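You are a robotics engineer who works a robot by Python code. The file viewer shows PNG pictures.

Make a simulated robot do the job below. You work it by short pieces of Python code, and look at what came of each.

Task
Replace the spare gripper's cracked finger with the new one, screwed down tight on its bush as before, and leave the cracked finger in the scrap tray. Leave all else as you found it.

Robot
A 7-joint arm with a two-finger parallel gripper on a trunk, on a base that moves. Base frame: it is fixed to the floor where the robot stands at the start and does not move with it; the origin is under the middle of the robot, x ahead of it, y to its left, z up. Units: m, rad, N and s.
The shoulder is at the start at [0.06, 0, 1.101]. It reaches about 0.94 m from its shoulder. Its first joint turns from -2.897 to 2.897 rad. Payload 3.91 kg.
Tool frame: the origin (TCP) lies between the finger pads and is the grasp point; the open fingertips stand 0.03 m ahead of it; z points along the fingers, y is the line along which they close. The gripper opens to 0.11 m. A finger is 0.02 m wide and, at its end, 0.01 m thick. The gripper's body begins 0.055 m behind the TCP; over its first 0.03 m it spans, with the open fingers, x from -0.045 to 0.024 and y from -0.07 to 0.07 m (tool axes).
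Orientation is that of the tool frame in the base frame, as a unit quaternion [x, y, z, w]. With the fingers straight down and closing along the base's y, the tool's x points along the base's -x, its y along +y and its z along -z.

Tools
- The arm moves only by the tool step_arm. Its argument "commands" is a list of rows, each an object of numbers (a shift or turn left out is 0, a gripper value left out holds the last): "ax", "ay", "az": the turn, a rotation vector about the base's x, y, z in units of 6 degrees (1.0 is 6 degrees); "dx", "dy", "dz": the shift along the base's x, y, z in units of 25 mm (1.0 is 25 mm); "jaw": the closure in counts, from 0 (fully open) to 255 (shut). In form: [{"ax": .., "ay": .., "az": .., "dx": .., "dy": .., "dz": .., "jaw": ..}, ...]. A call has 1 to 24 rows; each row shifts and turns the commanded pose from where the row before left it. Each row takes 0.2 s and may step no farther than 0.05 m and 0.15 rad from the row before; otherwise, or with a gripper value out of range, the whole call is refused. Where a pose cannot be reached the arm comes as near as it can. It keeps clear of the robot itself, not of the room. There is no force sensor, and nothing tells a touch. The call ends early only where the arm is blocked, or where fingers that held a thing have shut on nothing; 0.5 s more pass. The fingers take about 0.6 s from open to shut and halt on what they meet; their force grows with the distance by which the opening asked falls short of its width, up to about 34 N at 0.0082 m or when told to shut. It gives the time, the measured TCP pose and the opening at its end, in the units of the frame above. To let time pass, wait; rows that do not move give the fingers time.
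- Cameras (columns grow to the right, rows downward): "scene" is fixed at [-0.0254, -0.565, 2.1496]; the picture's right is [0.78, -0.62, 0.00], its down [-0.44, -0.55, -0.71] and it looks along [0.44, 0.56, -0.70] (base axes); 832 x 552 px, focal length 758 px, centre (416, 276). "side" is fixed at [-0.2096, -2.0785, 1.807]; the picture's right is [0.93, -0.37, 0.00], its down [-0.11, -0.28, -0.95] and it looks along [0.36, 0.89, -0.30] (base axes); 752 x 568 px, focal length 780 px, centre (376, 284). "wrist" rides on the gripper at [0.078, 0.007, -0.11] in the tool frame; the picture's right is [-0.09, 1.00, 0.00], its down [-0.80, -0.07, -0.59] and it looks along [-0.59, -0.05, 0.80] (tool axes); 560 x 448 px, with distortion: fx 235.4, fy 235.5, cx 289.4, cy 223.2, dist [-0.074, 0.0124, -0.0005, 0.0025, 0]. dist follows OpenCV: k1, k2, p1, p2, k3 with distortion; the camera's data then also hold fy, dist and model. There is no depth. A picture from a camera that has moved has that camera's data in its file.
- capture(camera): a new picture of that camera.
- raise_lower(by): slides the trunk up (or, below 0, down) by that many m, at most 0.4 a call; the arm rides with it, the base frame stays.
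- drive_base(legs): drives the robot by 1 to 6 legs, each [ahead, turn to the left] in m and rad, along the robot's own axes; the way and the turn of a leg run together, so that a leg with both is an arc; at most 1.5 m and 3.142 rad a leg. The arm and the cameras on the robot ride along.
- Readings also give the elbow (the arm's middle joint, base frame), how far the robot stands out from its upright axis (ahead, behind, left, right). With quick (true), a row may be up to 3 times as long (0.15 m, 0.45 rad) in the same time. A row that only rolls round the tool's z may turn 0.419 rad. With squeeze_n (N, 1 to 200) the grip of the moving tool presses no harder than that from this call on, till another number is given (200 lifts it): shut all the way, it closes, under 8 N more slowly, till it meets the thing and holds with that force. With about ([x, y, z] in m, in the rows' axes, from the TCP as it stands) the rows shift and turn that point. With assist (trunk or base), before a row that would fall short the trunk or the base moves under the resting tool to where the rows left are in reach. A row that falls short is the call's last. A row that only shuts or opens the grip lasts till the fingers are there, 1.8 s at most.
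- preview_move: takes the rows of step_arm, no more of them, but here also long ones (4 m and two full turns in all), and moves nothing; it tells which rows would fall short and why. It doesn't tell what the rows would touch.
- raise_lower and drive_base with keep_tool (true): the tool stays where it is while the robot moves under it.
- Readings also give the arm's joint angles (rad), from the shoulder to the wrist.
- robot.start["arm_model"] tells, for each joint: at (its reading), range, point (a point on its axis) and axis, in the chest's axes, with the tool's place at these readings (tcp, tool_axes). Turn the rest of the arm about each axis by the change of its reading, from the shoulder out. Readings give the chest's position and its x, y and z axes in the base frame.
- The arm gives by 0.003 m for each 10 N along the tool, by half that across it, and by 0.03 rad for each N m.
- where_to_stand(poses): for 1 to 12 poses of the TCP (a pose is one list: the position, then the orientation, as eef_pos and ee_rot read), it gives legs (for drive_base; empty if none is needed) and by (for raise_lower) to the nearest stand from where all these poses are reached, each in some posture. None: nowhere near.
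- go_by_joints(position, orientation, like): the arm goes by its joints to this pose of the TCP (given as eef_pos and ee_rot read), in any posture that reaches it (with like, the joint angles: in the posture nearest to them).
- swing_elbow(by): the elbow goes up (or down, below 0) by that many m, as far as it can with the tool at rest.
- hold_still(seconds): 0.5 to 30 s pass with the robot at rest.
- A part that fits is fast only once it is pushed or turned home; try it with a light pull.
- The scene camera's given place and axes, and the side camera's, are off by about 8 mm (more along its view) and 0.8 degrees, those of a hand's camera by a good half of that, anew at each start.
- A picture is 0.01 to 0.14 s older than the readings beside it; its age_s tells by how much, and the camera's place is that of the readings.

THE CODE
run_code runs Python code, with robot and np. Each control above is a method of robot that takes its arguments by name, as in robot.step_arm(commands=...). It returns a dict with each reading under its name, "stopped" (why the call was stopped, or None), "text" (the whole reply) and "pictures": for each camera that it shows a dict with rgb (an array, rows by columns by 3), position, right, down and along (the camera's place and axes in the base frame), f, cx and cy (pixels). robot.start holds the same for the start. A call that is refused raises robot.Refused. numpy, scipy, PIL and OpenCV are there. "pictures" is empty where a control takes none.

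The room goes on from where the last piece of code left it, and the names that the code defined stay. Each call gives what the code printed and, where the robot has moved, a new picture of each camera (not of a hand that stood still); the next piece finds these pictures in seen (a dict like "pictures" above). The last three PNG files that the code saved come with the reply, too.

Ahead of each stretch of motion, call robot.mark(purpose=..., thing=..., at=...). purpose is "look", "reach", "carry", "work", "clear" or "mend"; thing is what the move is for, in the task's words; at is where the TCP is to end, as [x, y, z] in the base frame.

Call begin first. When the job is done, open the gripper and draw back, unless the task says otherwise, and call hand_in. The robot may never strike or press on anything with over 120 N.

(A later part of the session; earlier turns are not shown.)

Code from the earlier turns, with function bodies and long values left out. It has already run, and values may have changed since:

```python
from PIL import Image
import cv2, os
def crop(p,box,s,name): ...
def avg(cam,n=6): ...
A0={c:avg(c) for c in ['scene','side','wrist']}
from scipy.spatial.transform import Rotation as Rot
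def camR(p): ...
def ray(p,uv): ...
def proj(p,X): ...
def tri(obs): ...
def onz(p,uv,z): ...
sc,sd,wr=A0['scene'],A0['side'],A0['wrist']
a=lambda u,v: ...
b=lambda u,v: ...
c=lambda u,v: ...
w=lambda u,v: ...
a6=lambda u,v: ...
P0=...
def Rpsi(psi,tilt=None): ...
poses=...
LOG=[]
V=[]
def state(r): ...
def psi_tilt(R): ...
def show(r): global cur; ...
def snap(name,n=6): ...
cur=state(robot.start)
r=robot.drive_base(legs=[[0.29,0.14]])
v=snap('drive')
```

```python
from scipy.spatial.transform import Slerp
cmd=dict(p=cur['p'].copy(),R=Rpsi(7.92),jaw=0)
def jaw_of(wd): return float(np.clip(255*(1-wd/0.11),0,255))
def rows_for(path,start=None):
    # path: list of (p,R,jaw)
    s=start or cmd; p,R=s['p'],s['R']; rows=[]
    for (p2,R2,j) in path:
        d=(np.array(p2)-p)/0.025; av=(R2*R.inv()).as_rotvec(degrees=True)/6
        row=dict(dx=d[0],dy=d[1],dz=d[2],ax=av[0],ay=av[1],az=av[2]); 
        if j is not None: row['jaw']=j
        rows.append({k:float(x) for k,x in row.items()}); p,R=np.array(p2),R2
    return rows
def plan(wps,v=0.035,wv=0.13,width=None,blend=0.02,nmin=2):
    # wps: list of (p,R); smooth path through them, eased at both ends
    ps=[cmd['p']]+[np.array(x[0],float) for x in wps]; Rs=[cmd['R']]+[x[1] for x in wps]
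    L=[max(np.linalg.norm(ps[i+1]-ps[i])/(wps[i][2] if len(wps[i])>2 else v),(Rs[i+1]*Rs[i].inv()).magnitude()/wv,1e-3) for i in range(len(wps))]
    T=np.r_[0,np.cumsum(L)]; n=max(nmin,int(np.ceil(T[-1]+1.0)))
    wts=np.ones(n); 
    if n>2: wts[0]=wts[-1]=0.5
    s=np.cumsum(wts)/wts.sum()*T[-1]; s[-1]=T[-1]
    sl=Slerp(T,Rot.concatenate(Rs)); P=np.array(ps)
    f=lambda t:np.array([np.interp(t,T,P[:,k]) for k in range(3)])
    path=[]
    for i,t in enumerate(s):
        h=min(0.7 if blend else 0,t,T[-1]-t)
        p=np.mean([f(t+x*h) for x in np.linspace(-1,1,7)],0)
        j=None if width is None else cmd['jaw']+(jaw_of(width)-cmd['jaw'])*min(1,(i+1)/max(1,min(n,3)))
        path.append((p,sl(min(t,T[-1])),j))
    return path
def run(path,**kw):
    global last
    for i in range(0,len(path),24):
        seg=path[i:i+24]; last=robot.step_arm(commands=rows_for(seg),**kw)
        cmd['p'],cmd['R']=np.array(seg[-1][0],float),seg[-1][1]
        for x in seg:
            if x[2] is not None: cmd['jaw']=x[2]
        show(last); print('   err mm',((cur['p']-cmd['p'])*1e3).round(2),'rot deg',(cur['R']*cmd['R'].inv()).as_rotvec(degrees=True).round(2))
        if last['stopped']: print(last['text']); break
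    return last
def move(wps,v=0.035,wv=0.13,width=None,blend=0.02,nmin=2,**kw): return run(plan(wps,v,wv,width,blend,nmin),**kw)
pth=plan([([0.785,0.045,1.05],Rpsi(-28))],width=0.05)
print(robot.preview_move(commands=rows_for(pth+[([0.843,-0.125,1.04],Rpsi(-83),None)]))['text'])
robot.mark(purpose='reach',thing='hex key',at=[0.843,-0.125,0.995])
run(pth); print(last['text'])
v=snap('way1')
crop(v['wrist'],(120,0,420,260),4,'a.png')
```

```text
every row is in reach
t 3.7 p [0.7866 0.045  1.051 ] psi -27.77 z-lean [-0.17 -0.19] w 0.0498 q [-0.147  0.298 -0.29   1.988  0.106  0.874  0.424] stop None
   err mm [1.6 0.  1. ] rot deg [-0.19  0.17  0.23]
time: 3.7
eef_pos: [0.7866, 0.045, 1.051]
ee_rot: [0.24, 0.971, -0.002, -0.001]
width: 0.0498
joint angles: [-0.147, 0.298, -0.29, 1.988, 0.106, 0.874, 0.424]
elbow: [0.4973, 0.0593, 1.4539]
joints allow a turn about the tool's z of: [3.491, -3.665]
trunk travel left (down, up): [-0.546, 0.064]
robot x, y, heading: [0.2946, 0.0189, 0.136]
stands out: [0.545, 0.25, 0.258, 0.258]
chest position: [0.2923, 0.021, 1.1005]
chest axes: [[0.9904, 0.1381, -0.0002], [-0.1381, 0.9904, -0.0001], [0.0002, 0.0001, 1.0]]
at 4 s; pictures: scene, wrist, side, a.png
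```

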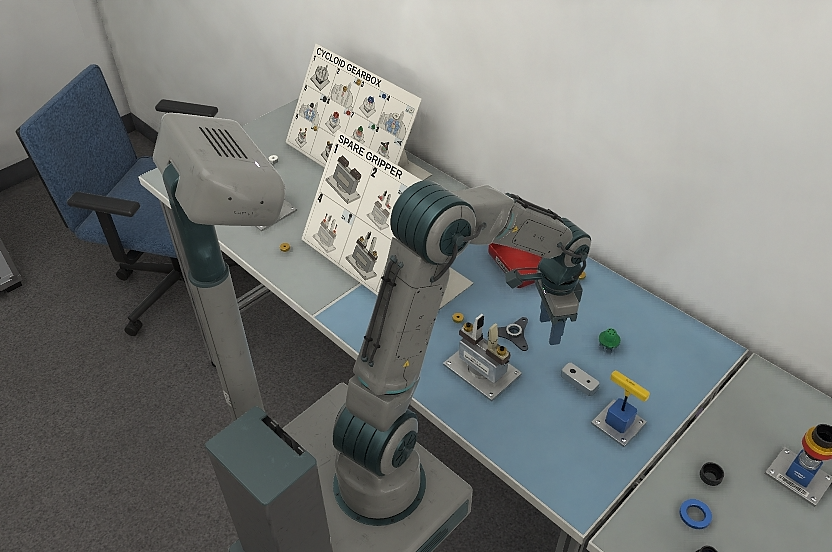

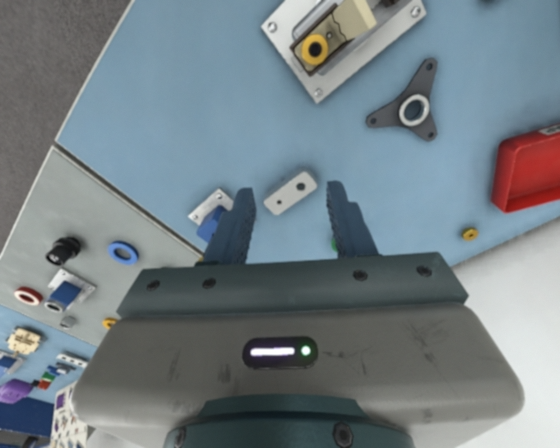

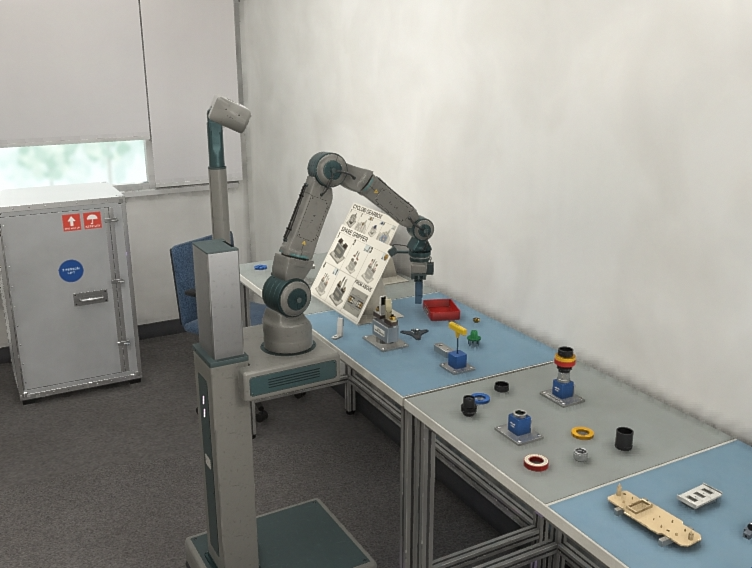

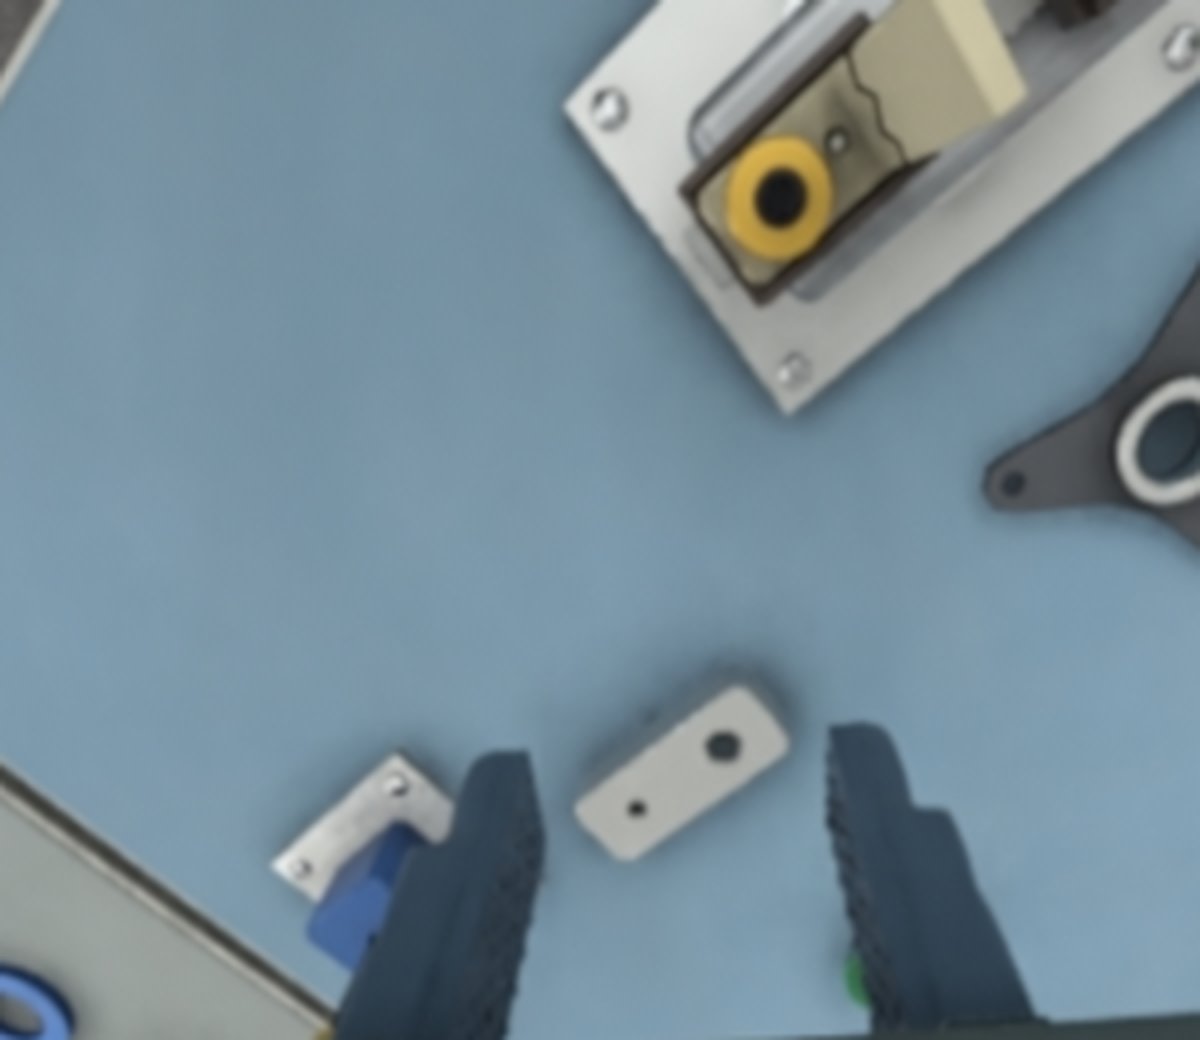

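```python
p=avg('wrist',40); V[-1]['wrist']=p
def zoom(p,box,s,name=None,lo=0,hi=255,gray=False,marks=(),gamma=1):
    x0,y0,x1,y1=[int(round(x)) for x in box]; im=p['f32']
    M=np.array([[s,0,-s*x0+(s-1)/2],[0,s,-s*y0+(s-1)/2]],float)
    z=cv2.warpAffine(im,M,(int((x1-x0)*s),int((y1-y0)*s)),flags=cv2.INTER_LANCZOS4)
    if gray: z=np.repeat(z.mean(2,keepdims=True),3,2)
    z=(np.clip((z-lo)/(hi-lo),0,1)**gamma*255).astype(np.uint8).copy()
    for m in marks:
        m=np.atleast_2d(m); q=((m-[x0,y0])*s-0.5)
        if len(m)==1: cv2.drawMarker(z,tuple(int(round(t)) for t in q[0]),(255,0,0),cv2.MARKER_CROSS,12,1)
        else: cv2.polylines(z,[(q*16).round().astype(np.int32)],False,(255,0,0),1,cv2.LINE_AA,4)
    if name: Image.fromarray(z).save(name)
    return z
print(p['f32'][42:58,307:324].mean(2).round(0).astype(int))
zoom(p,(300,34,330,64),25,'a.png',lo=15,hi=50,gray=True);
zoom(p,(280,0,390,85),11,'b.png');
print({k:x for k,x in p.items() if k not in('rgb','f32')})
```

```text
[[153 153 151 146 129 106  87  75  70  72  82  98 118 132 137 136 136]
 [152 152 146 128  99  69  51  45  42  44  49  63  86 113 129 133 133]
 [152 149 133 101  66  44  34  31  29  30  34  41  58  87 115 128 131]
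 [150 141 113  73  44  32  26  24  22  23  27  32  41  64  97 121 128]
 [147 130  92  54  35  27  24  24  24  24  25  30  36  49  81 112 125]
 [143 115  72  41  31  27  25  26  26  26  26  30  34  42  71 105 123]
 [138 102  58  36  30  28  27  26  26  26  27  30  33  39  67 101 120]
 [136  95  51  34  29  27  27  27  27  27  28  30  32  39  66 100 119]
 [135  94  51  33  28  26  27  28  28  28  29  30  29  39  69 102 118]
 [136  99  56  34  27  25  27  28  28  28  30  29  28  44  76 107 119]
 [137 108  66  36  28  25  26  28  27  28  29  28  32  55  88 112 120]
 [140 120  82  45  30  27  26  25  23  24  27  29  43  72 102 118 121]
 [140 130 101  65  39  30  27  24  22  24  29  40  64  94 115 121 122]
 [140 136 121  93  62  43  34  30  29  34  44  65  91 113 122 123 123]
 [139 137 131 116  94  76  63  54  53  62  75  96 114 123 125 124 125]
 [139 137 134 129 121 110  99  92  91  97 106 116 123 125 126 126 125]]
{'position': array([0.7229, 0.086 , 1.1618]), 'right': array([ 0.5417,  0.8405, -0.0052]), 'down': array([ 0.6797, -0.4344,  0.591 ]), 'along': array([ 0.4946, -0.3238, -0.8066]), 'f': 235.4, 'cx': 289.4, 'cy': 223.2, 'fy': 235.5, 'dist': array([-0.074 ,  0.0124, -0.0005,  0.0025,  0.    ]), 'model': 'radial', 'age_s': 0.094}
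at 4 s; pictures: a.png, b.png
```

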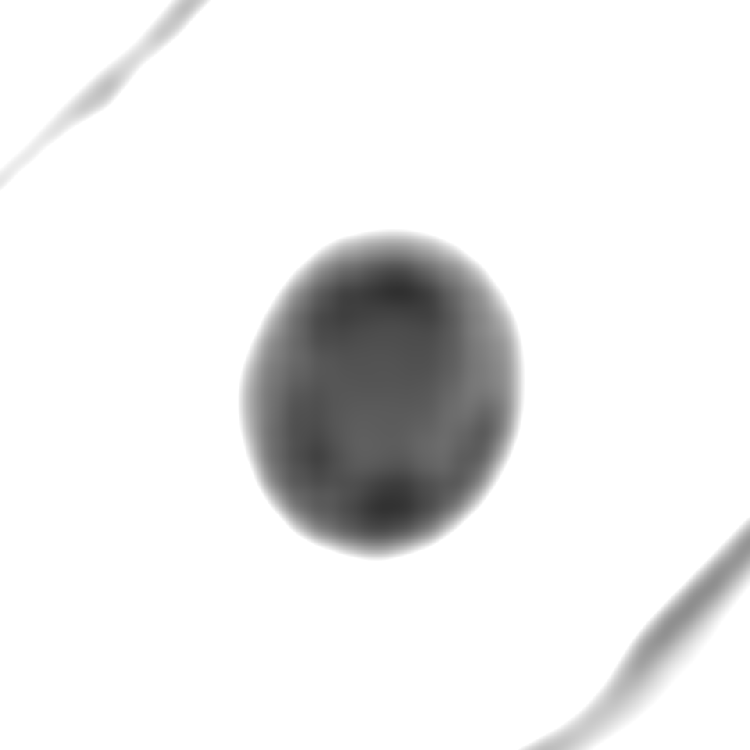

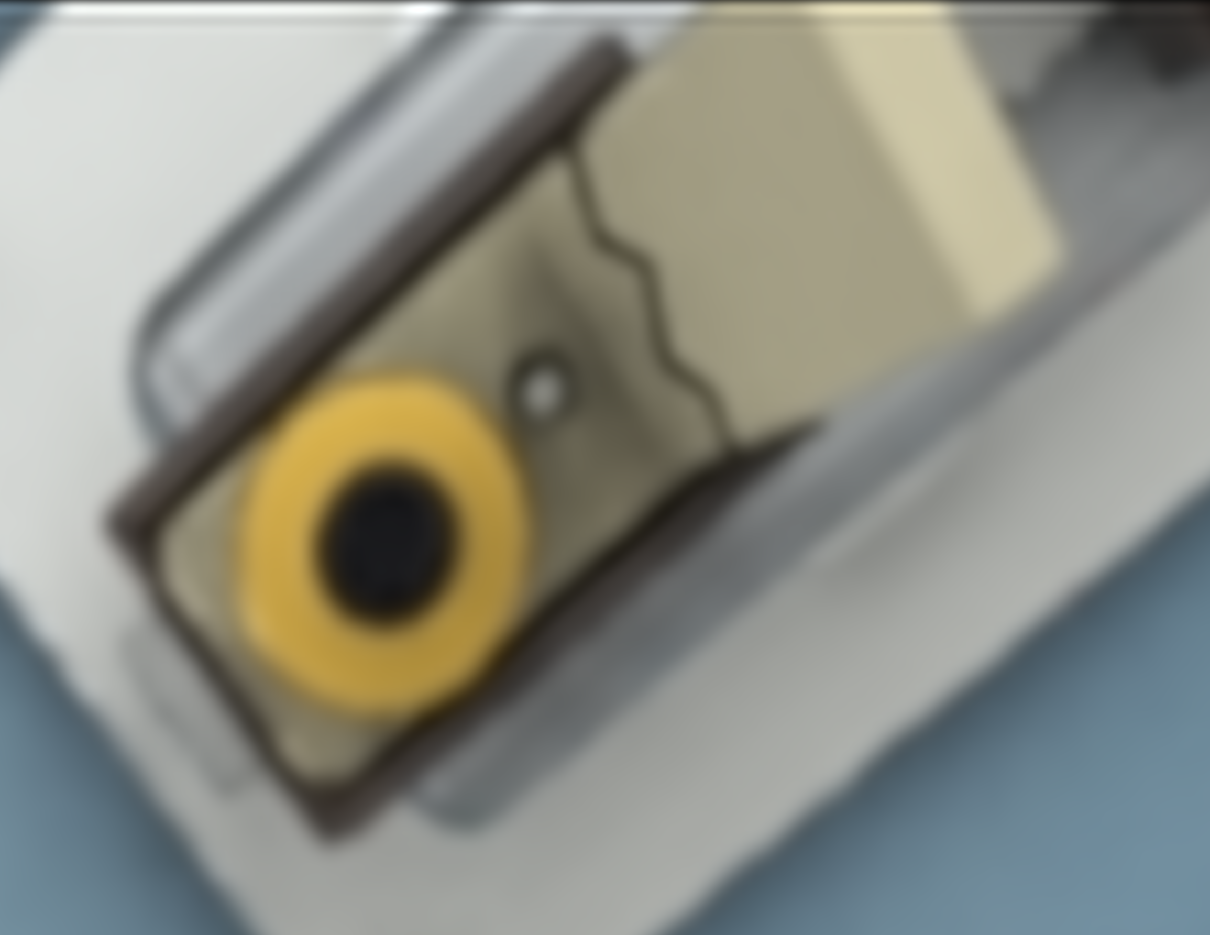

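```python
move([([0.822,-0.058,1.047],Rpsi(-61))]); v=snap('way2',12)
zoom(v['wrist'],(130,0,450,270),4,'a.png');
move([([0.8425,-0.124,1.036],Rpsi(-83))]); v=snap('abovekey',12)
zoom(v['wrist'],(130,0,450,270),4,'b.png');
```

```text
t 5.3 p [ 0.8223 -0.0593  1.0483] psi -61.08 z-lean [0.06 0.1 ] w 0.0498 q [-0.019  0.419 -0.431  1.843  0.215  0.927  0.698] stop None
   err mm [ 0.3 -1.3  1.3] rot deg [ 0.1  -0.06 -0.08]
t 6.4 p [ 0.8429 -0.1237  1.036 ] psi -82.87 z-lean [-0.09  0.08] w 0.0498 q [ 0.065  0.534 -0.508  1.723  0.305  0.969  0.897] stop None
   err mm [0.4 0.3 0. ] rot deg [0.08 0.09 0.13]
at 6 s; pictures: scene, wrist, side, a.png, b.png
```

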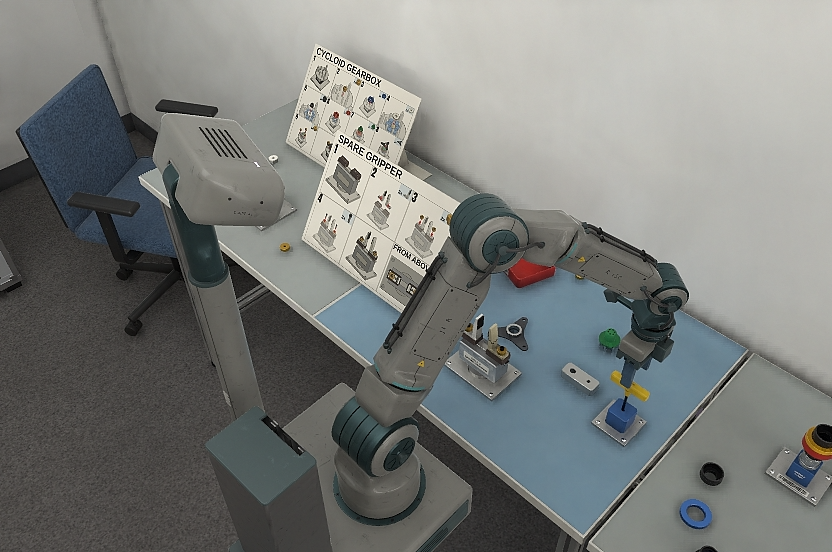

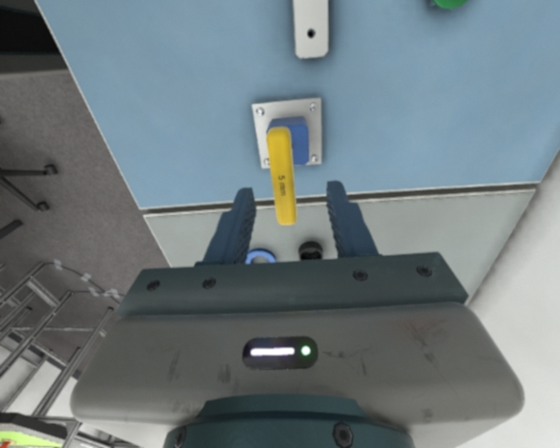

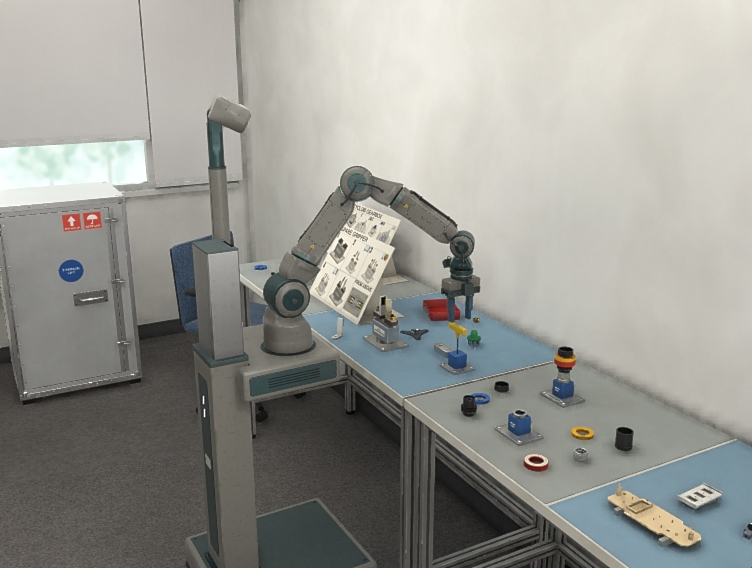

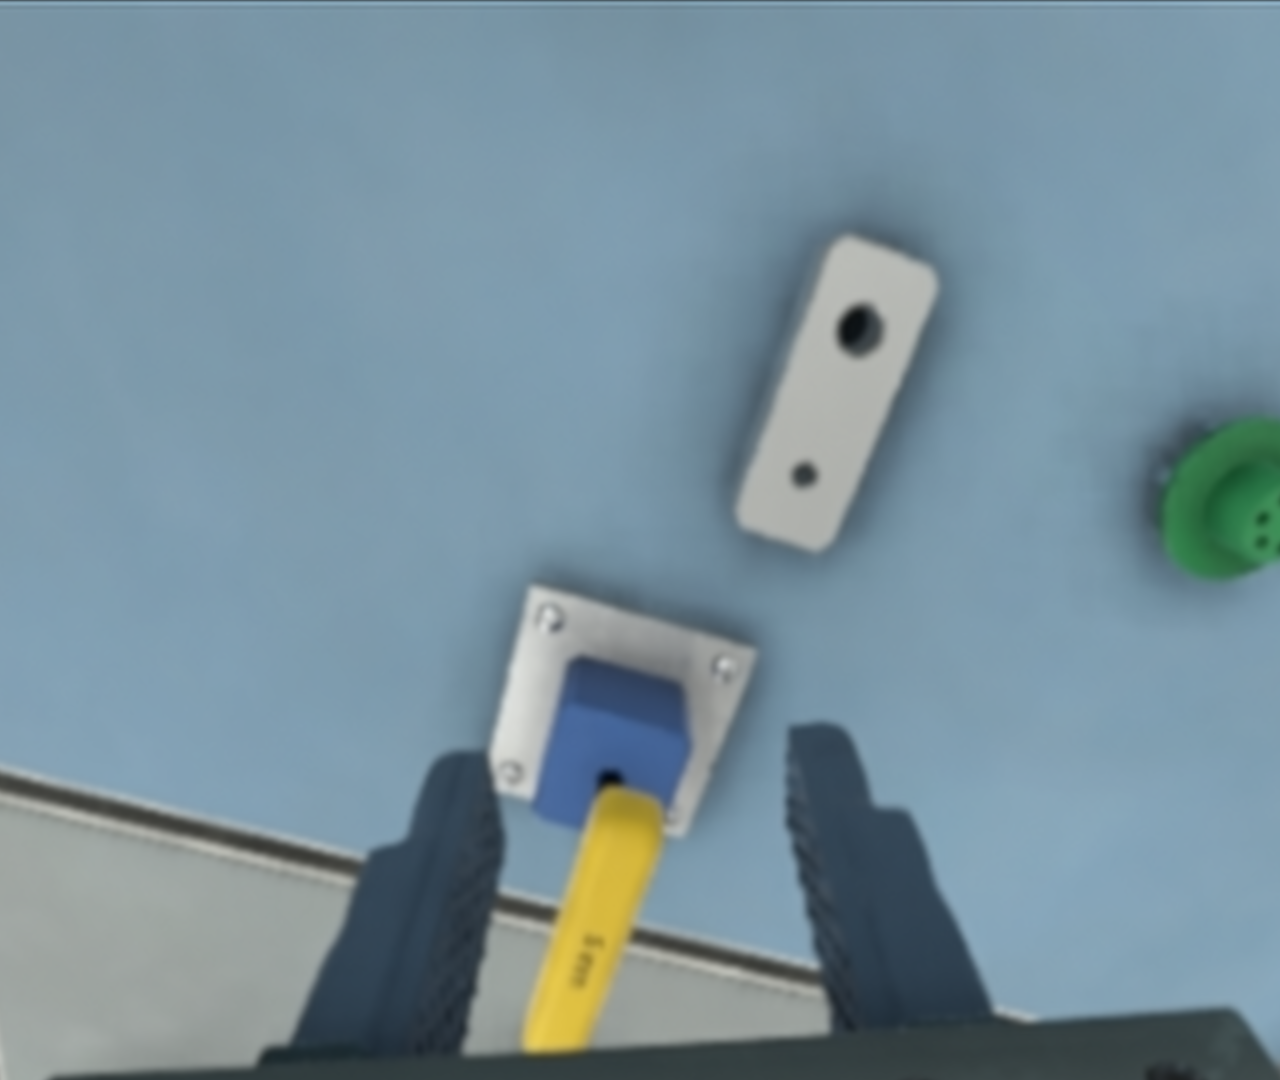

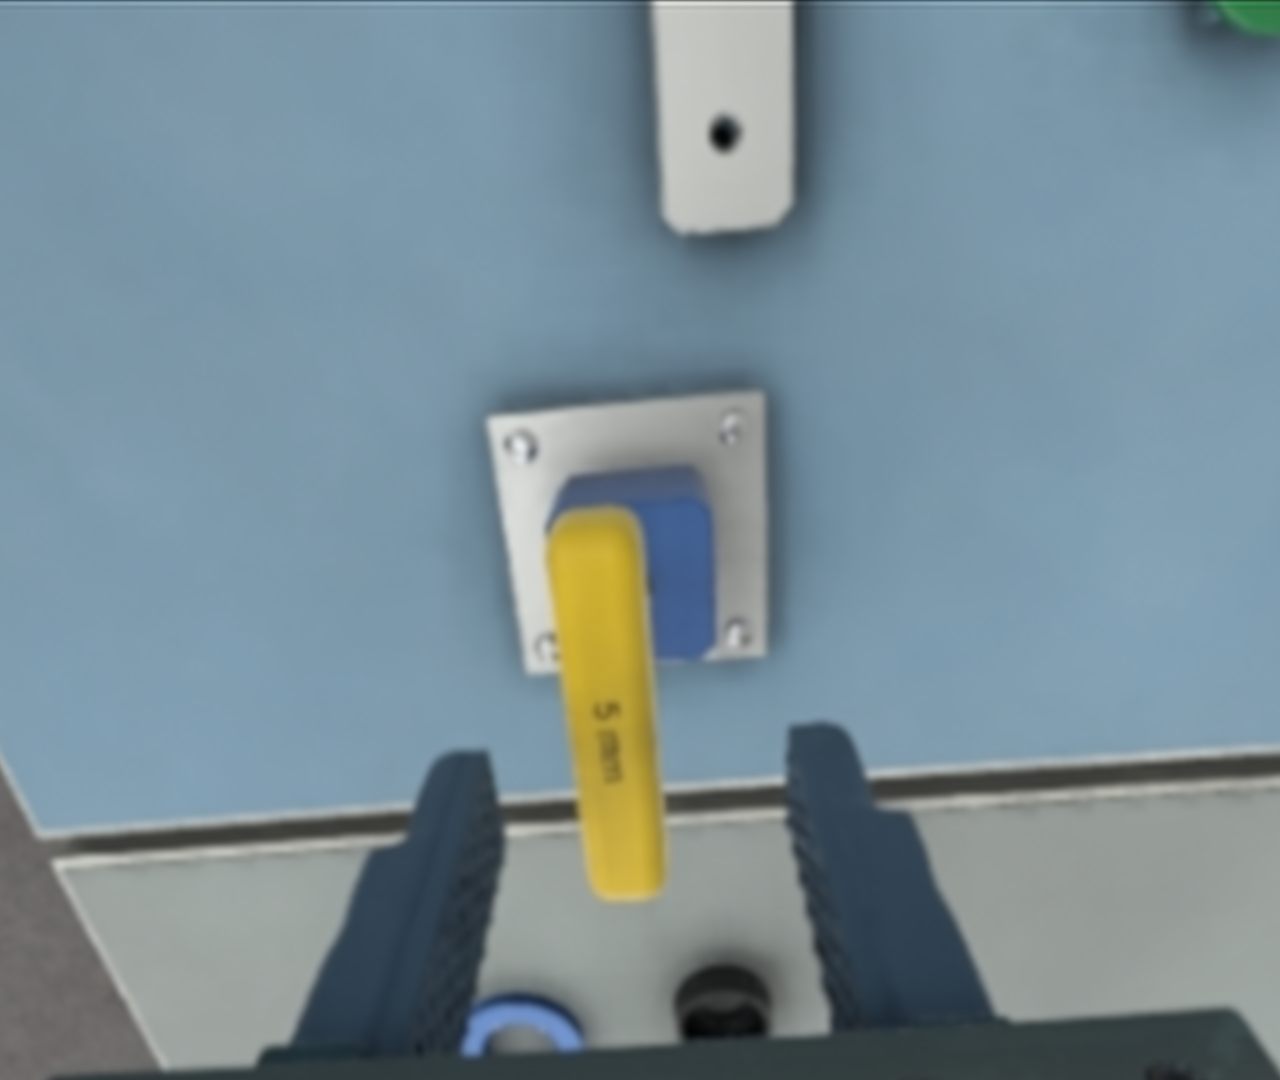

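```python
for v in V:
    s=v['st'];p=v['wrist']
    print(v['name'],s['R'].inv().apply(p['position']-s['p'])*1e3,(s['R'].inv()*Rot.from_matrix(camR(p))).as_rotvec(degrees=True))
zoom(V[1]['wrist'],(0,0,560,290),2.5,'a.png');zoom(V[2]['wrist'],(0,0,560,340),2.5,'b.png');zoom(V[3]['wrist'],(0,0,560,340),2.5,'c.png');
```

```text
start [  77.6194    5.7    -109.645 ] [-27.7348 -30.3091  91.4751]
drive [  77.17      6.2798 -111.2   ] [-27.5388 -30.1069  91.5477]
way1 [  75.5746    6.1195 -110.7536] [-27.4128 -30.0064  91.5119]
way2 [  76.7231    7.0952 -108.91  ] [-27.5549 -30.2109  91.6828]
abovekey [  76.8422    8.0383 -109.9957] [-27.607  -30.2284  91.5264]
at 6 s; pictures: a.png, b.png, c.png
```

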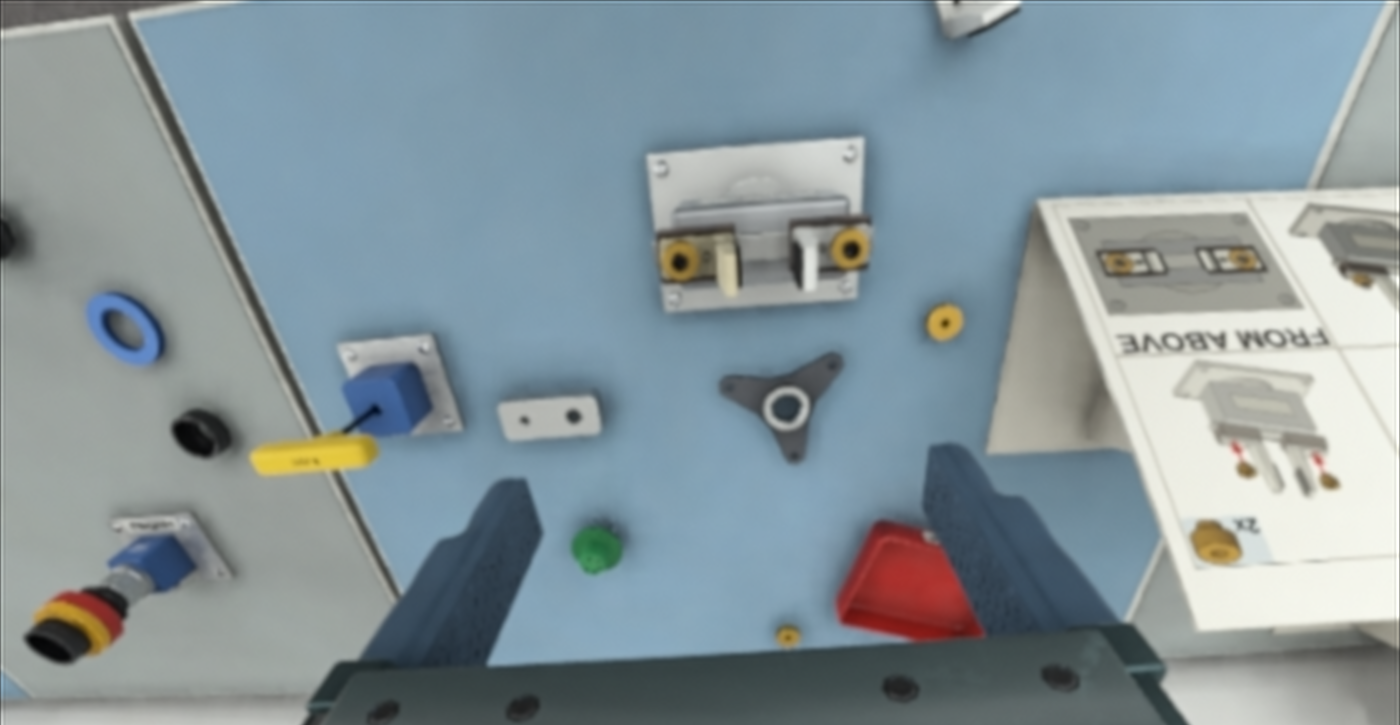

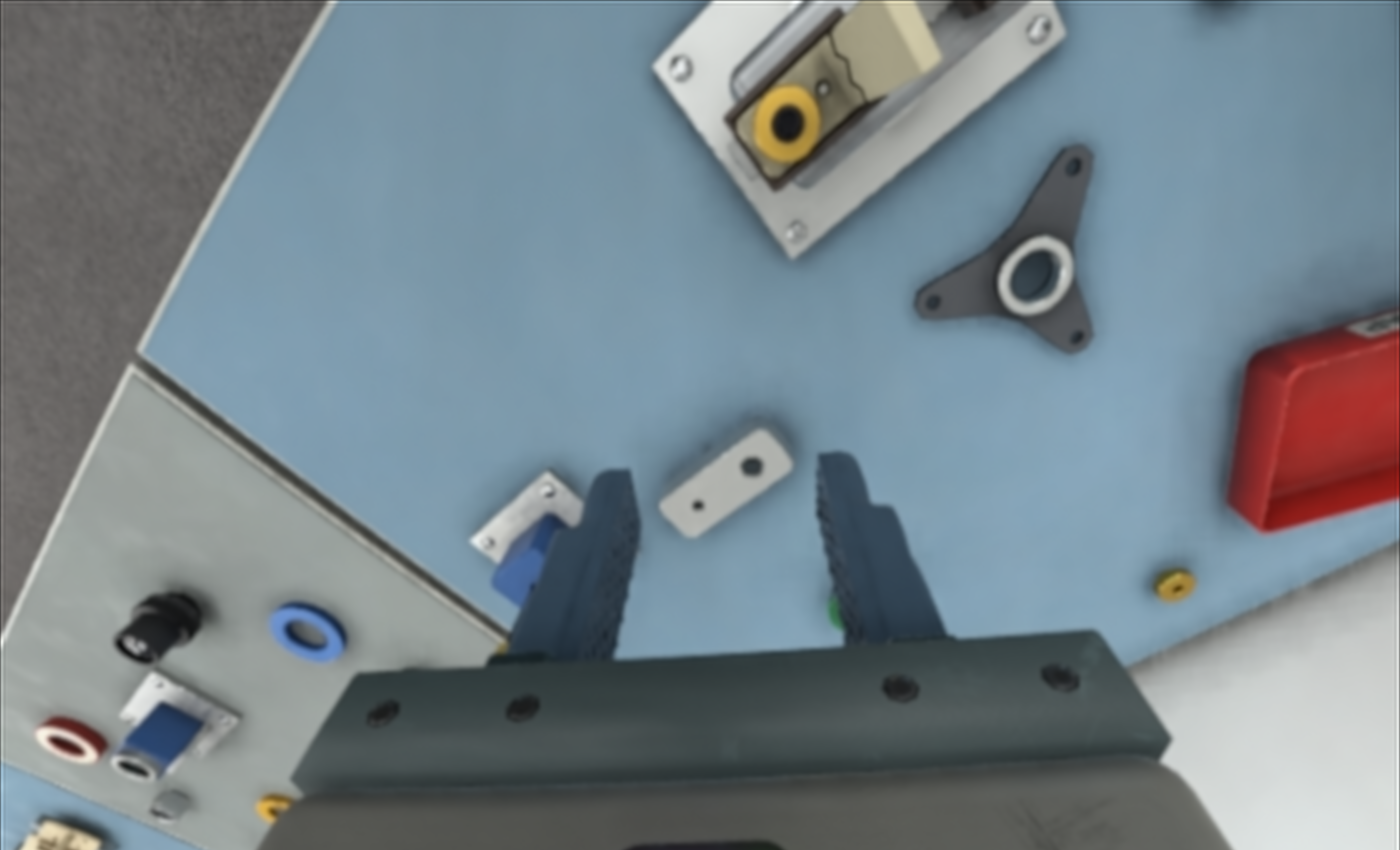

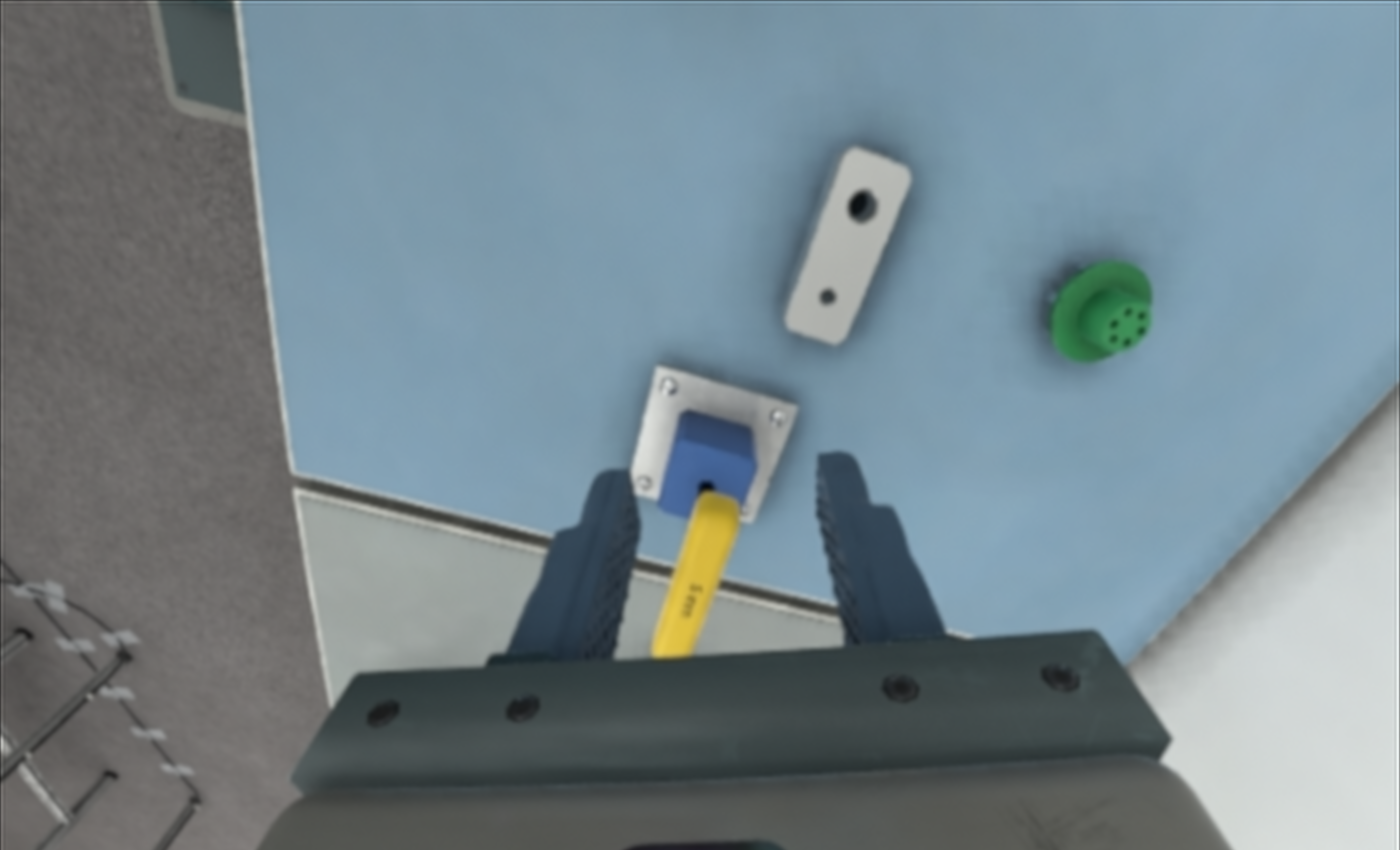

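```python
AM=robot.start['arm_model']
def fk_chest(q):
    R=np.eye(3); t=np.zeros(3)
    for i in range(7):
        ax=np.array(AM['axis'][i]); ax/=np.linalg.norm(ax); pt=np.array(AM['point'][i])
        Ri=Rot.from_rotvec(ax*(q[i]-AM['at'][i])).as_matrix()
        t=t+R@(pt-Ri@pt); R=R@Ri
    return R@np.array(AM['tcp'])+t, Rot.from_matrix(R@np.array(AM['tool_axes']).T)
print([s['chest'] for s in LOG]); print(last['text'])
CH=dict(p=np.mean([s['chest'] for s in LOG],0),R=Rot.from_euler('z',np.arcsin(0.138)))
def fk(q,ch=None):
    ch=ch or CH; p,R=fk_chest(q); return ch['R'].apply(p)+ch['p'], ch['R']*R
for v in V:
    s=v['st'];p=v['wrist']
    P,R=fk(s['q'],dict(p=np.array([0,0,1.1005]),R=Rot.identity()) if v['name']=='start' else None)
    print(v['name'],'read-fk',((s['p']-P)*1e3).round(2),(s['R']*R.inv()).as_rotvec(degrees=True).round(2),'cam in fk',(R.inv().apply(p['position']-P)*1e3).round(2),(R.inv()*Rot.from_matrix(camR(p))).as_rotvec(degrees=True).round(3), P, psi_tilt(R))
print(seen['wrist']['position'],V[-1]['wrist']['position'],last['pictures'].keys(), robot.capture(camera='wrist').keys())
```

```text
[array([0.292 , 0.0196, 1.1004]), array([0.2923, 0.021 , 1.1005]), array([0.292 , 0.021 , 1.1005]), array([0.2923, 0.0209, 1.1005])]
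time: 6.4
eef_pos: [0.8429, -0.1237, 1.036]
ee_rot: [0.662, 0.75, 0.0, -0.001]
width: 0.0498
joint angles: [0.065, 0.534, -0.508, 1.723, 0.305, 0.969, 0.897]
elbow: [0.5724, 0.0263, 1.4123]
joints allow a turn about the tool's z of: [2.618, -5.061]
trunk travel left (down, up): [-0.546, 0.064]
robot x, y, heading: [0.2946, 0.0189, 0.136]
stands out: [0.584, 0.25, 0.258, 0.277]
chest position: [0.2923, 0.0209, 1.1005]
chest axes: [[0.9904, 0.1381, -0.0002], [-0.1381, 0.9904, 0.0], [0.0002, 0.0, 1.0]]
start read-fk [-0.62 -0.36 -0.23] [-0.07  0.2  -0.04] cam in fk [  77.85    5.53 -109.68] [-27.508 -30.224  91.524] [0.4663 0.0509 1.1907] (np.float64(0.04008817530591931), array([0.0874, 0.0702]))
drive read-fk [-0.29 -1.05 -1.  ] [-0.08  0.08 -0.06] cam in fk [  77.43    5.5  -110.31] [-27.402 -30.115  91.598] [0.747  0.1353 1.1907] (np.float64(7.972219526852411), array([0.0769, 0.0815]))
way1 read-fk [ 1.04  0.38 -0.26] [-0.04 -0.05  0.03] cam in fk [  74.95    6.93 -110.41] [-27.463 -30.058  91.473] [0.7856 0.0446 1.0513] (np.float64(-27.792316054870525), array([-0.2189, -0.1537]))
way2 read-fk [ 0.7  -0.12  0.7 ] [ 0.03 -0.14  0.17] cam in fk [  76.39    7.17 -109.57] [-27.724 -30.086  91.562] [ 0.8216 -0.0592  1.0476] (np.float64(-61.24814896671789), array([-0.081 ,  0.0709]))
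abovekey read-fk [1.36 0.96 0.12] [-0.03 -0.17  0.11] cam in fk [  77.75    9.04 -110.07] [-27.799 -30.107  91.469] [ 0.8415 -0.1247  1.0359] (np.float64(-82.97606606982151), array([-0.2579,  0.1105]))
[ 0.8415 -0.0466  1.1461] [ 0.8415 -0.0466  1.1461] dict_keys([]) dict_keys(['stopped', 'text', 'taken', 'pictures'])
at 6 s; pictures: none, as the robot has not moved
```

```python
X={}; PRI={}; BL={}
def par(n,val,sig,mean=None):
    val=np.array(val,float); X[n]=val.copy(); PRI[n]=(val.copy() if mean is None else np.array(mean,float),np.broadcast_to(np.array(sig,float),val.shape).copy())
D=np.pi/180
def rv(x): return cv2.Rodrigues(np.asarray(x,float))[0]
def lg(M): return Rot.from_matrix(M).as_rotvec()
def slg(M): return 0.5*np.array([M[2,1]-M[1,2],M[0,2]-M[2,0],M[1,0]-M[0,1]])
RN=Rot.from_rotvec([-27.57,-30.15,91.54],degrees=True).as_matrix(); TN=np.array([0.0777,0.0068,-0.110])
par('he',np.zeros(6),[.005]*3+[.6*D]*3); par('nom',np.zeros(6),[.0003]*3+[.2*D]*3)
par('scene',np.zeros(6),[.01]*3+[.8*D]*3); par('side',np.zeros(6),[.01]*3+[.8*D]*3)
par('kin',np.zeros(19),[.002]*7+[.002]*3+[.002]*3+[.001]*3+[.002]*3)
par('intr',np.zeros(3),[.002,.5,.5]); par('fs',np.zeros(2),.002)
VV={}
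def tool(n,x=None):
    x=X['v_'+n] if x is None else x; v=VV[n]; return v['st']['p']+x[:3], rv(x[3:])@v['M']
W0=A0['wrist']
def pw(c,it):
    x=c[:,0]/c[:,2]; y=c[:,1]/c[:,2]; k1,k2,p1,p2,k3=W0['dist']; r2=x*x+y*y; g=1+k1*r2+k2*r2**2
    x,y=x*g+2*p1*x*y+p2*(r2+2*x*x), y*g+p1*(r2+2*y*y)+2*p2*x*y
    return np.c_[W0['f']*(1+it[0])*x+W0['cx']+it[1],W0['fy']*(1+it[0])*y+W0['cy']+it[2]]
def pj_tool(P): 
    he=X['he']; return pw((np.atleast_2d(P)-TN-he[:3])@(rv(he[3:])@RN),X['intr'])
FR={c:camR(A0[c]) for c in ['scene','side']}
def pj(n,P):
    P=np.atleast_2d(P)
    if n=='tool': return pj_tool(P)
    if n in FR:
        p=A0[n];x=X[n]; c=(P-p['position']-x[:3])@(rv(x[3:])@FR[n]); f=p['f']*(1+X['fs'][int(n=='side')]); return np.c_[f*c[:,0]/c[:,2]+p['cx'],f*c[:,1]/c[:,2]+p['cy']]
    t,M=tool(n); return pj_tool((P-t)@M)
def deps(n): return ['he','intr'] if n=='tool' else [n,'fs'] if n in FR else ['v_'+n,'he','intr']
def camd(n):
    if n in FR:
        p=A0[n];x=X[n];M=rv(x[3:])@FR[n]; return dict(position=p['position']+x[:3],right=M[:,0],down=M[:,1],along=M[:,2],f=p['f']*(1+X['fs'][int(n=='side')]),cx=p['cx'],cy=p['cy'])
    t,M=(np.zeros(3),np.eye(3)) if n=='tool' else tool(n); he=X['he'];it=X['intr'];C=M@rv(he[3:])@RN
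    return dict(position=t+M@(TN+he[:3]),right=C[:,0],down=C[:,1],along=C[:,2],f=W0['f']*(1+it[0]),fy=W0['fy']*(1+it[0]),cx=W0['cx']+it[1],cy=W0['cy']+it[2],dist=W0['dist'])
AX=[np.array(x)/np.linalg.norm(x) for x in AM['axis']]; PT=np.array(AM['point']); TA=Rot.from_matrix(np.array(AM['tool_axes']).T).as_matrix(); CHM=CH['R'].as_matrix()
def fkc(q,chest):
    k=X['kin']; R=np.eye(3); t=np.zeros(3)
    for i in range(7):
        Ri=rv(AX[i]*(q[i]+k[i]-AM['at'][i])); t=t+R@(PT[i]-Ri@PT[i]); R=R@Ri
    p=R@np.array(AM['tcp'])+t; R=R@TA; p=p+R@k[13:16]; R=R@rv(k[16:19]); C=rv(k[10:13])@CHM
    return C@p+chest+k[7:10], C@R
def addview(v):
    n=v['name']; VV[n]=v; v['M']=v['st']['R'].as_matrix(); v['CR']=camR(v['wrist'])
    par('v_'+n,np.zeros(6),[.0006]*3+[.11*D]*3)
    def f():
        t,M=tool(n); no=X['nom']
        return np.r_[(t+M@(TN+no[:3])-v['wrist']['position'])/.0008, slg(M@rv(no[3:])@RN@v['CR'].T)/(.1*D)]
    BL['cam_'+n]=(f,['v_'+n,'nom'],0)
    if n!='start':
        def g():
            t,M=tool(n); p,R=fkc(v['st']['q'],v['st']['chest']); return np.r_[(t-p)/.0003,slg(M@R.T)/(.05*D)]
        BL['fk_'+n]=(g,['v_'+n,'kin'],2)
def addpt(name,n,uv,sig=.4):
    k='p_'+name; uv=np.array(uv,float)
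    BL[f'pt_{name}_{n}']=(lambda:(pj(n,X[k])[0]-uv)/sig,[k]+deps(n),2)
def solve(it=5,free=None,verbose=True):
    global COV,IDX
    names=list(X) if free is None else free; IDX={};o=0
    for n in names: IDX[n]=np.arange(o,o+len(X[n])); o+=len(X[n])
    for _ in range(it):
        H=np.zeros((o,o)); g=np.zeros(o); cost=0;N=0
        for n in names:
            m,s=PRI[n]; H[IDX[n],IDX[n]]+=1/s**2; g[IDX[n]]+=(X[n]-m)/s**2
        for bn,bl in BL.items():
            f,ds,rob=bl[:3]; wt=bl[3] if len(bl)>3 else 1
            ds=[d for d in dict.fromkeys(ds) if d in IDX]
            if not ds: continue
            r=f(); J=[]
            for d in ds:
                for i in range(len(X[d])):
                    x0=X[d][i]; X[d][i]=x0+1e-6; J.append((f()-r)/1e-6); X[d][i]=x0
            J=np.array(J).T; w_=(1/(1+(r/rob)**2) if rob else np.ones_like(r))*wt; ii=np.concatenate([IDX[d] for d in ds])
            H[np.ix_(ii,ii)]+=J.T@(J*w_[:,None]); g[ii]+=J.T@(w_*r); cost+=(w_*r*r).sum();N+=len(r)*wt
        COV=np.linalg.inv(H); dx=-COV@g
        for n in names: X[n]+=dx[IDX[n]]
    if verbose: print('cost',round(cost,1),'N',round(N))
def sd_(n): return np.sqrt(np.diag(COV)[IDX[n]])
for v in V: addview(v)
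d_=lambda u,v:(140+u/3.5,60+v/3.5); w1=lambda u,v:(120+u/4,v/4); w2=lambda u,v:(130+u/4,v/4); h=lambda u,v:(u/2.5,v/2.5)
OBS={'gbNR':dict(scene=c(512,942),side=b(443,481),start=w(114,361),drive=d_(434,24),way1=w1(608,108)),
'gbFR':dict(scene=c(762,722),side=b(596,449),start=w(135,484),drive=d_(454,206),way1=w1(793,371)),
'gbFL':dict(drive=d_(694,191),way1=w1(1182,47)),
'screwR':dict(scene=c(621,475),side=b(508,245),start=w(178,553),drive=d_(462,158),way1=w1(781,197)),
'screwL':dict(scene=c(285,238),side=b(406,186),start=w(386,523),drive=d_(703,141)),
'pS':dict(scene=a(340,499),side=b(892,484),drive=d_(244,378),way1=w1(637,808),way2=w2(804,474),abovekey=w2(724,133)),
'pB':dict(scene=a(230,427),side=b(845,454),drive=d_(313,373),way1=w1(723,746),way2=w2(860,329)),
'kb1':dict(scene=a(404,783),side=b(861,592),drive=d_(104,275),way1=w1(396,784),way2=w2(549,617),abovekey=w2(520,445)),
'kb2':dict(scene=a(586,911),side=b(940,641),drive=h(352,356),way1=w1(301,867),way2=w2(511,772),abovekey=w2(548,648)),
'kb3':dict(scene=a(707,780),side=b(1060,611),abovekey=w2(738,633)),
'kb4':dict(drive=d_(139,381),way2=w2(724,666),abovekey=w2(733,428)),
'nut1':dict(scene=c(181,169),drive=d_(833,242)),
'nut2':dict(scene=(470+883/8,215+470/8),drive=d_(613,682),way1=h(1177,587)),
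't1':dict(scene=c(841,468),drive=d_(531,329),way1=w1(1013,483)),
't2':dict(scene=c(840,198),drive=d_(622,427),way1=h(1077,337)),
't3':dict(drive=d_(677,296),way1=h(1074,165)),
'tring':dict(scene=c(741,296),drive=d_(611,362),way1=h(1036,275)),
'green':dict(scene=a(500,152),side=b(1080,355),way2=h(1128,328),drive=d_(341,574)),
'bluering':dict(scene=(696,513),drive=h(123,329),way1=h(307,633)),
'keyhole':dict(scene=a(581,700),side=b(962,512),drive=d_(37,364),way2=w2(609,780)),
'keytop':dict(scene=a(634,507),side=b(964,313),drive=h(306,462),way2=w2(586,962),abovekey=w2(610,742)),
'newhole':dict(scene=a6(137,612),side=b(106,397),start=w(474,134)),
'newtop':dict(scene=a6(163,453),side=b(145,265),start=w(552,245)),
}
for k,o in OBS.items():
    par('p_'+k,tri([(camd(n),uv) for n,uv in o.items()])[0],1)
    for n,uv in o.items(): addpt(k,n,uv,.3)
solve()
for n in ['he','nom','scene','side','intr','fs','kin']+['v_'+v['name'] for v in V]: print(n,X[n]*1e3,sd_(n)*1e3)
for k,o in OBS.items(): print(k,X['p_'+k],(sd_('p_'+k)*1e3).round(1),{n:(pj(n,X['p_'+k])[0]-uv).round(1).tolist() for n,uv in o.items()})
```

```text
cost 83.2 N 230
he [ 6.5044  2.6367 -0.9868  8.8943 -5.7037  2.9256] [0.9748 1.0948 4.4668 2.4595 2.3549 2.694 ]
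nom [-0.2818 -0.0545 -0.0316 -0.1213 -0.0807  0.2427] [0.2498 0.2505 0.2496 1.0647 1.0625 1.084 ]
scene [-5.1192 -2.3857 -2.0893  4.136   2.1868 -2.479 ] [4.3771 4.8507 5.6073 2.942  2.714  2.8914]
side [ 5.0611  1.7    -2.4533 -0.7173  1.1145  2.8495] [7.8841 6.9815 8.2436 3.2075 3.9187 3.1147]
intr [ -1.0575  -2.7944 124.7044] [  1.7436 405.4573 455.9218]
fs [-0.1711  0.4539] [1.9186 1.8769]
kin [-0.4879 -0.2096 -0.4421 -0.7095 -0.8349  0.4002  0.0672  0.9717 -0.7198 -0.5394 -1.6658 -0.4064  0.4372  0.5431  0.2752  0.1297 -1.6203  1.8876
  0.0672] [1.7466 1.6625 1.6816 1.6472 1.452  1.6645 1.7445 0.6237 0.8242 1.069  1.1571 1.5301 1.7307 0.5409 0.5115 0.9065 1.315  1.3485 1.7444]
v_start [ 0.0302 -0.332   0.1412 -0.1225 -2.2856  0.8118] [0.46   0.4628 0.4684 1.3319 1.2752 1.3478]
v_drive [ 0.5101 -0.3195  0.5123  0.1462 -0.1889  0.5415] [0.405  0.4082 0.3531 1.096  1.126  1.016 ]
v_way1 [-0.0738 -0.0548  0.0608  1.0355  1.6797  0.6929] [0.3135 0.3087 0.3192 0.9953 1.0299 0.9977]
v_way2 [ 0.4463 -0.0101 -0.5697 -0.731   0.5964 -1.5772] [0.319  0.3232 0.3269 1.0366 1.0452 1.0462]
v_abovekey [ 0.205  -0.5314  0.0437  0.1005  0.8161 -0.5149] [0.3817 0.384  0.3505 1.1135 1.1102 1.0647]
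gbNR [0.6836 0.0873 0.8532] [0.8 0.7 4.7] {'scene': [0.1, 0.3], 'side': [-0.1, -0.1], 'start': [-0.1, 0.1], 'drive': [0.1, 0.5], 'way1': [-0.1, -0.2]}
gbFR [0.765  0.0968 0.8537] [0.9 0.8 4.8] {'scene': [0.1, 0.1], 'side': [0.0, -0.2], 'start': [-0.1, -0.2], 'drive': [-0.0, 0.5], 'way1': [-0.0, -0.2]}
gbFL [0.7517 0.2203 0.8477] [1.2 1.3 5.4] {'drive': [-0.0, -0.0], 'way1': [0.0, 0.0]}
screwR [0.7228 0.1077 0.9561] [0.9 0.8 4.7] {'scene': [-0.1, 0.5], 'side': [-0.4, 0.0], 'start': [0.2, 0.8], 'drive': [-0.1, -0.1], 'way1': [0.1, 0.1]}
screwL [0.712  0.1996 0.9564] [1.  0.9 4.8] {'scene': [-0.2, 0.2], 'side': [0.4, 0.1], 'start': [0.2, 0.7], 'drive': [-0.0, -0.1]}
pS [ 0.859  -0.0219  0.8661] [0.9 0.8 4.7] {'scene': [-0.2, 0.1], 'side': [-0.0, -0.0], 'drive': [0.2, 0.0], 'way1': [0.0, 0.0], 'way2': [-0.0, 0.3], 'abovekey': [-0.0, -0.1]}
pB [0.8543 0.0181 0.866 ] [0.9 0.8 4.8] {'scene': [-0.0, -0.2], 'side': [-0.3, 0.1], 'drive': [0.0, -0.1], 'way1': [0.1, -0.0], 'way2': [-0.0, 0.1]}
kb1 [ 0.8064 -0.0978  0.8527] [0.7 0.8 4.7] {'scene': [-0.1, -0.0], 'side': [0.1, -0.3], 'drive': [-0.2, -0.0], 'way1': [0.4, -0.4], 'way2': [0.1, -0.0], 'abovekey': [-0.0, 0.3]}
kb2 [ 0.814  -0.1594  0.8527] [0.8 0.8 4.7] {'scene': [-0.1, -0.0], 'side': [0.2, -0.1], 'drive': [-0.6, -0.6], 'way1': [0.0, 0.0], 'way2': [-0.1, 0.1], 'abovekey': [0.4, -0.4]}
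kb3 [ 0.8752 -0.1523  0.8536] [0.9 0.9 4.7] {'scene': [0.0, 0.0], 'side': [0.0, -0.0], 'abovekey': [-0.0, -0.0]}
kb4 [ 0.8682 -0.0906  0.8528] [0.9 1.  5. ] {'drive': [0.1, -0.4], 'way2': [0.1, 0.5], 'abovekey': [0.0, -0.2]}
nut1 [0.771  0.2962 0.8552] [1.6 1.6 5.5] {'scene': [-0.1, -0.0], 'drive': [-0.1, 0.0]}
nut2 [1.093  0.2157 0.8581] [2.9 1.8 5.5] {'scene': [0.1, 0.1], 'drive': [0.0, -0.2], 'way1': [0.1, 0.1]}
t1 [0.8311 0.1402 0.849 ] [1.3 1.  5.1] {'scene': [-0.0, 0.0], 'drive': [-0.1, 0.6], 'way1': [-0.1, -0.2]}
t2 [0.8884 0.199  0.8485] [1.9 1.4 5.5] {'scene': [0.1, -0.1], 'drive': [0.1, -0.0], 'way1': [-0.1, -0.0]}
t3 [0.8099 0.2211 0.8427] [1.5 1.5 5.8] {'drive': [0.0, 0.6], 'way1': [-0.1, -0.2]}
tring [0.843  0.1865 0.8574] [1.5 1.2 5.3] {'scene': [-0.2, -0.0], 'drive': [0.1, -0.3], 'way1': [0.0, 0.3]}
green [0.9814 0.0276 0.8933] [1.3 1.1 4.9] {'scene': [0.2, -0.1], 'side': [0.0, 0.1], 'way2': [-0.0, -0.3], 'drive': [-0.5, 2.0]}
bluering [ 0.7959 -0.3464  0.8533] [1.  1.2 4.7] {'scene': [-0.1, 0.1], 'drive': [0.1, 0.1], 'way1': [-0.1, 0.2]}
keyhole [ 0.8409 -0.125   0.8944] [0.9 0.9 4.7] {'scene': [0.1, -0.3], 'side': [0.2, 0.1], 'drive': [-0.1, -0.5], 'way2': [0.0, -0.0]}
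keytop [ 0.8378 -0.1244  0.9855] [0.9 0.9 4.6] {'scene': [0.2, -0.2], 'side': [-0.1, 0.4], 'drive': [0.2, 0.1], 'way2': [0.1, -0.1], 'abovekey': [-0.2, 0.1]}
newhole [0.5765 0.2519 0.8503] [1.4 1.5 5.1] {'scene': [0.0, -0.0], 'side': [0.0, -0.0], 'start': [0.0, -0.1]}
newtop [0.6025 0.2682 0.9087] [1.5 1.6 5.1] {'scene': [0.2, -1.3], 'side': [-0.1, 0.0], 'start': [-0.0, -0.3]}
at 6 s; pictures: none, as the robot has not moved
```

```python
def fing(wd,z1=0.03):
    out=[]
    for s in(-1,1):
        out.append(pj('tool',[[.01,s*wd/2,-.03],[.01,s*wd/2,z1],[-.01,s*wd/2,z1],[-.01,s*wd/2,-.03]]))
    return out
z1=zoom(V[1]['wrist'],(150,170,230,280),8,hi=200,gamma=.8,marks=fing(.11)); z2=zoom(V[1]['wrist'],(360,170,440,280),8,hi=200,gamma=.8,marks=fing(.11))
Image.fromarray(np.hstack([z1,z2])).save('a.png')
z1=zoom(V[2]['wrist'],(195,170,275,280),8,hi=200,gamma=.8,marks=fing(.0498)); z2=zoom(V[2]['wrist'],(310,170,390,280),8,hi=200,gamma=.8,marks=fing(.0498))
Image.fromarray(np.hstack([z1,z2])).save('b.png')
t,M=tool('abovekey')
def fw(n,wd): 
    return [pj(n,t+np.array([[.01,s*wd/2,-.03],[.01,s*wd/2,.03],[-.01,s*wd/2,.03],[-.01,s*wd/2,-.03]])@M.T) for s in(-1,1)]
z1=zoom(V[4]['side'],(435,285,485,375),12,marks=fw('side',.0498)); z2=zoom(V[4]['scene'],(605,340,665,430),12,marks=fw('scene',.0698))
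Image.fromarray(np.hstack([z1,z2])).save('c.png')
```

```text
at 6 s; pictures: a.png, b.png, c.png
```

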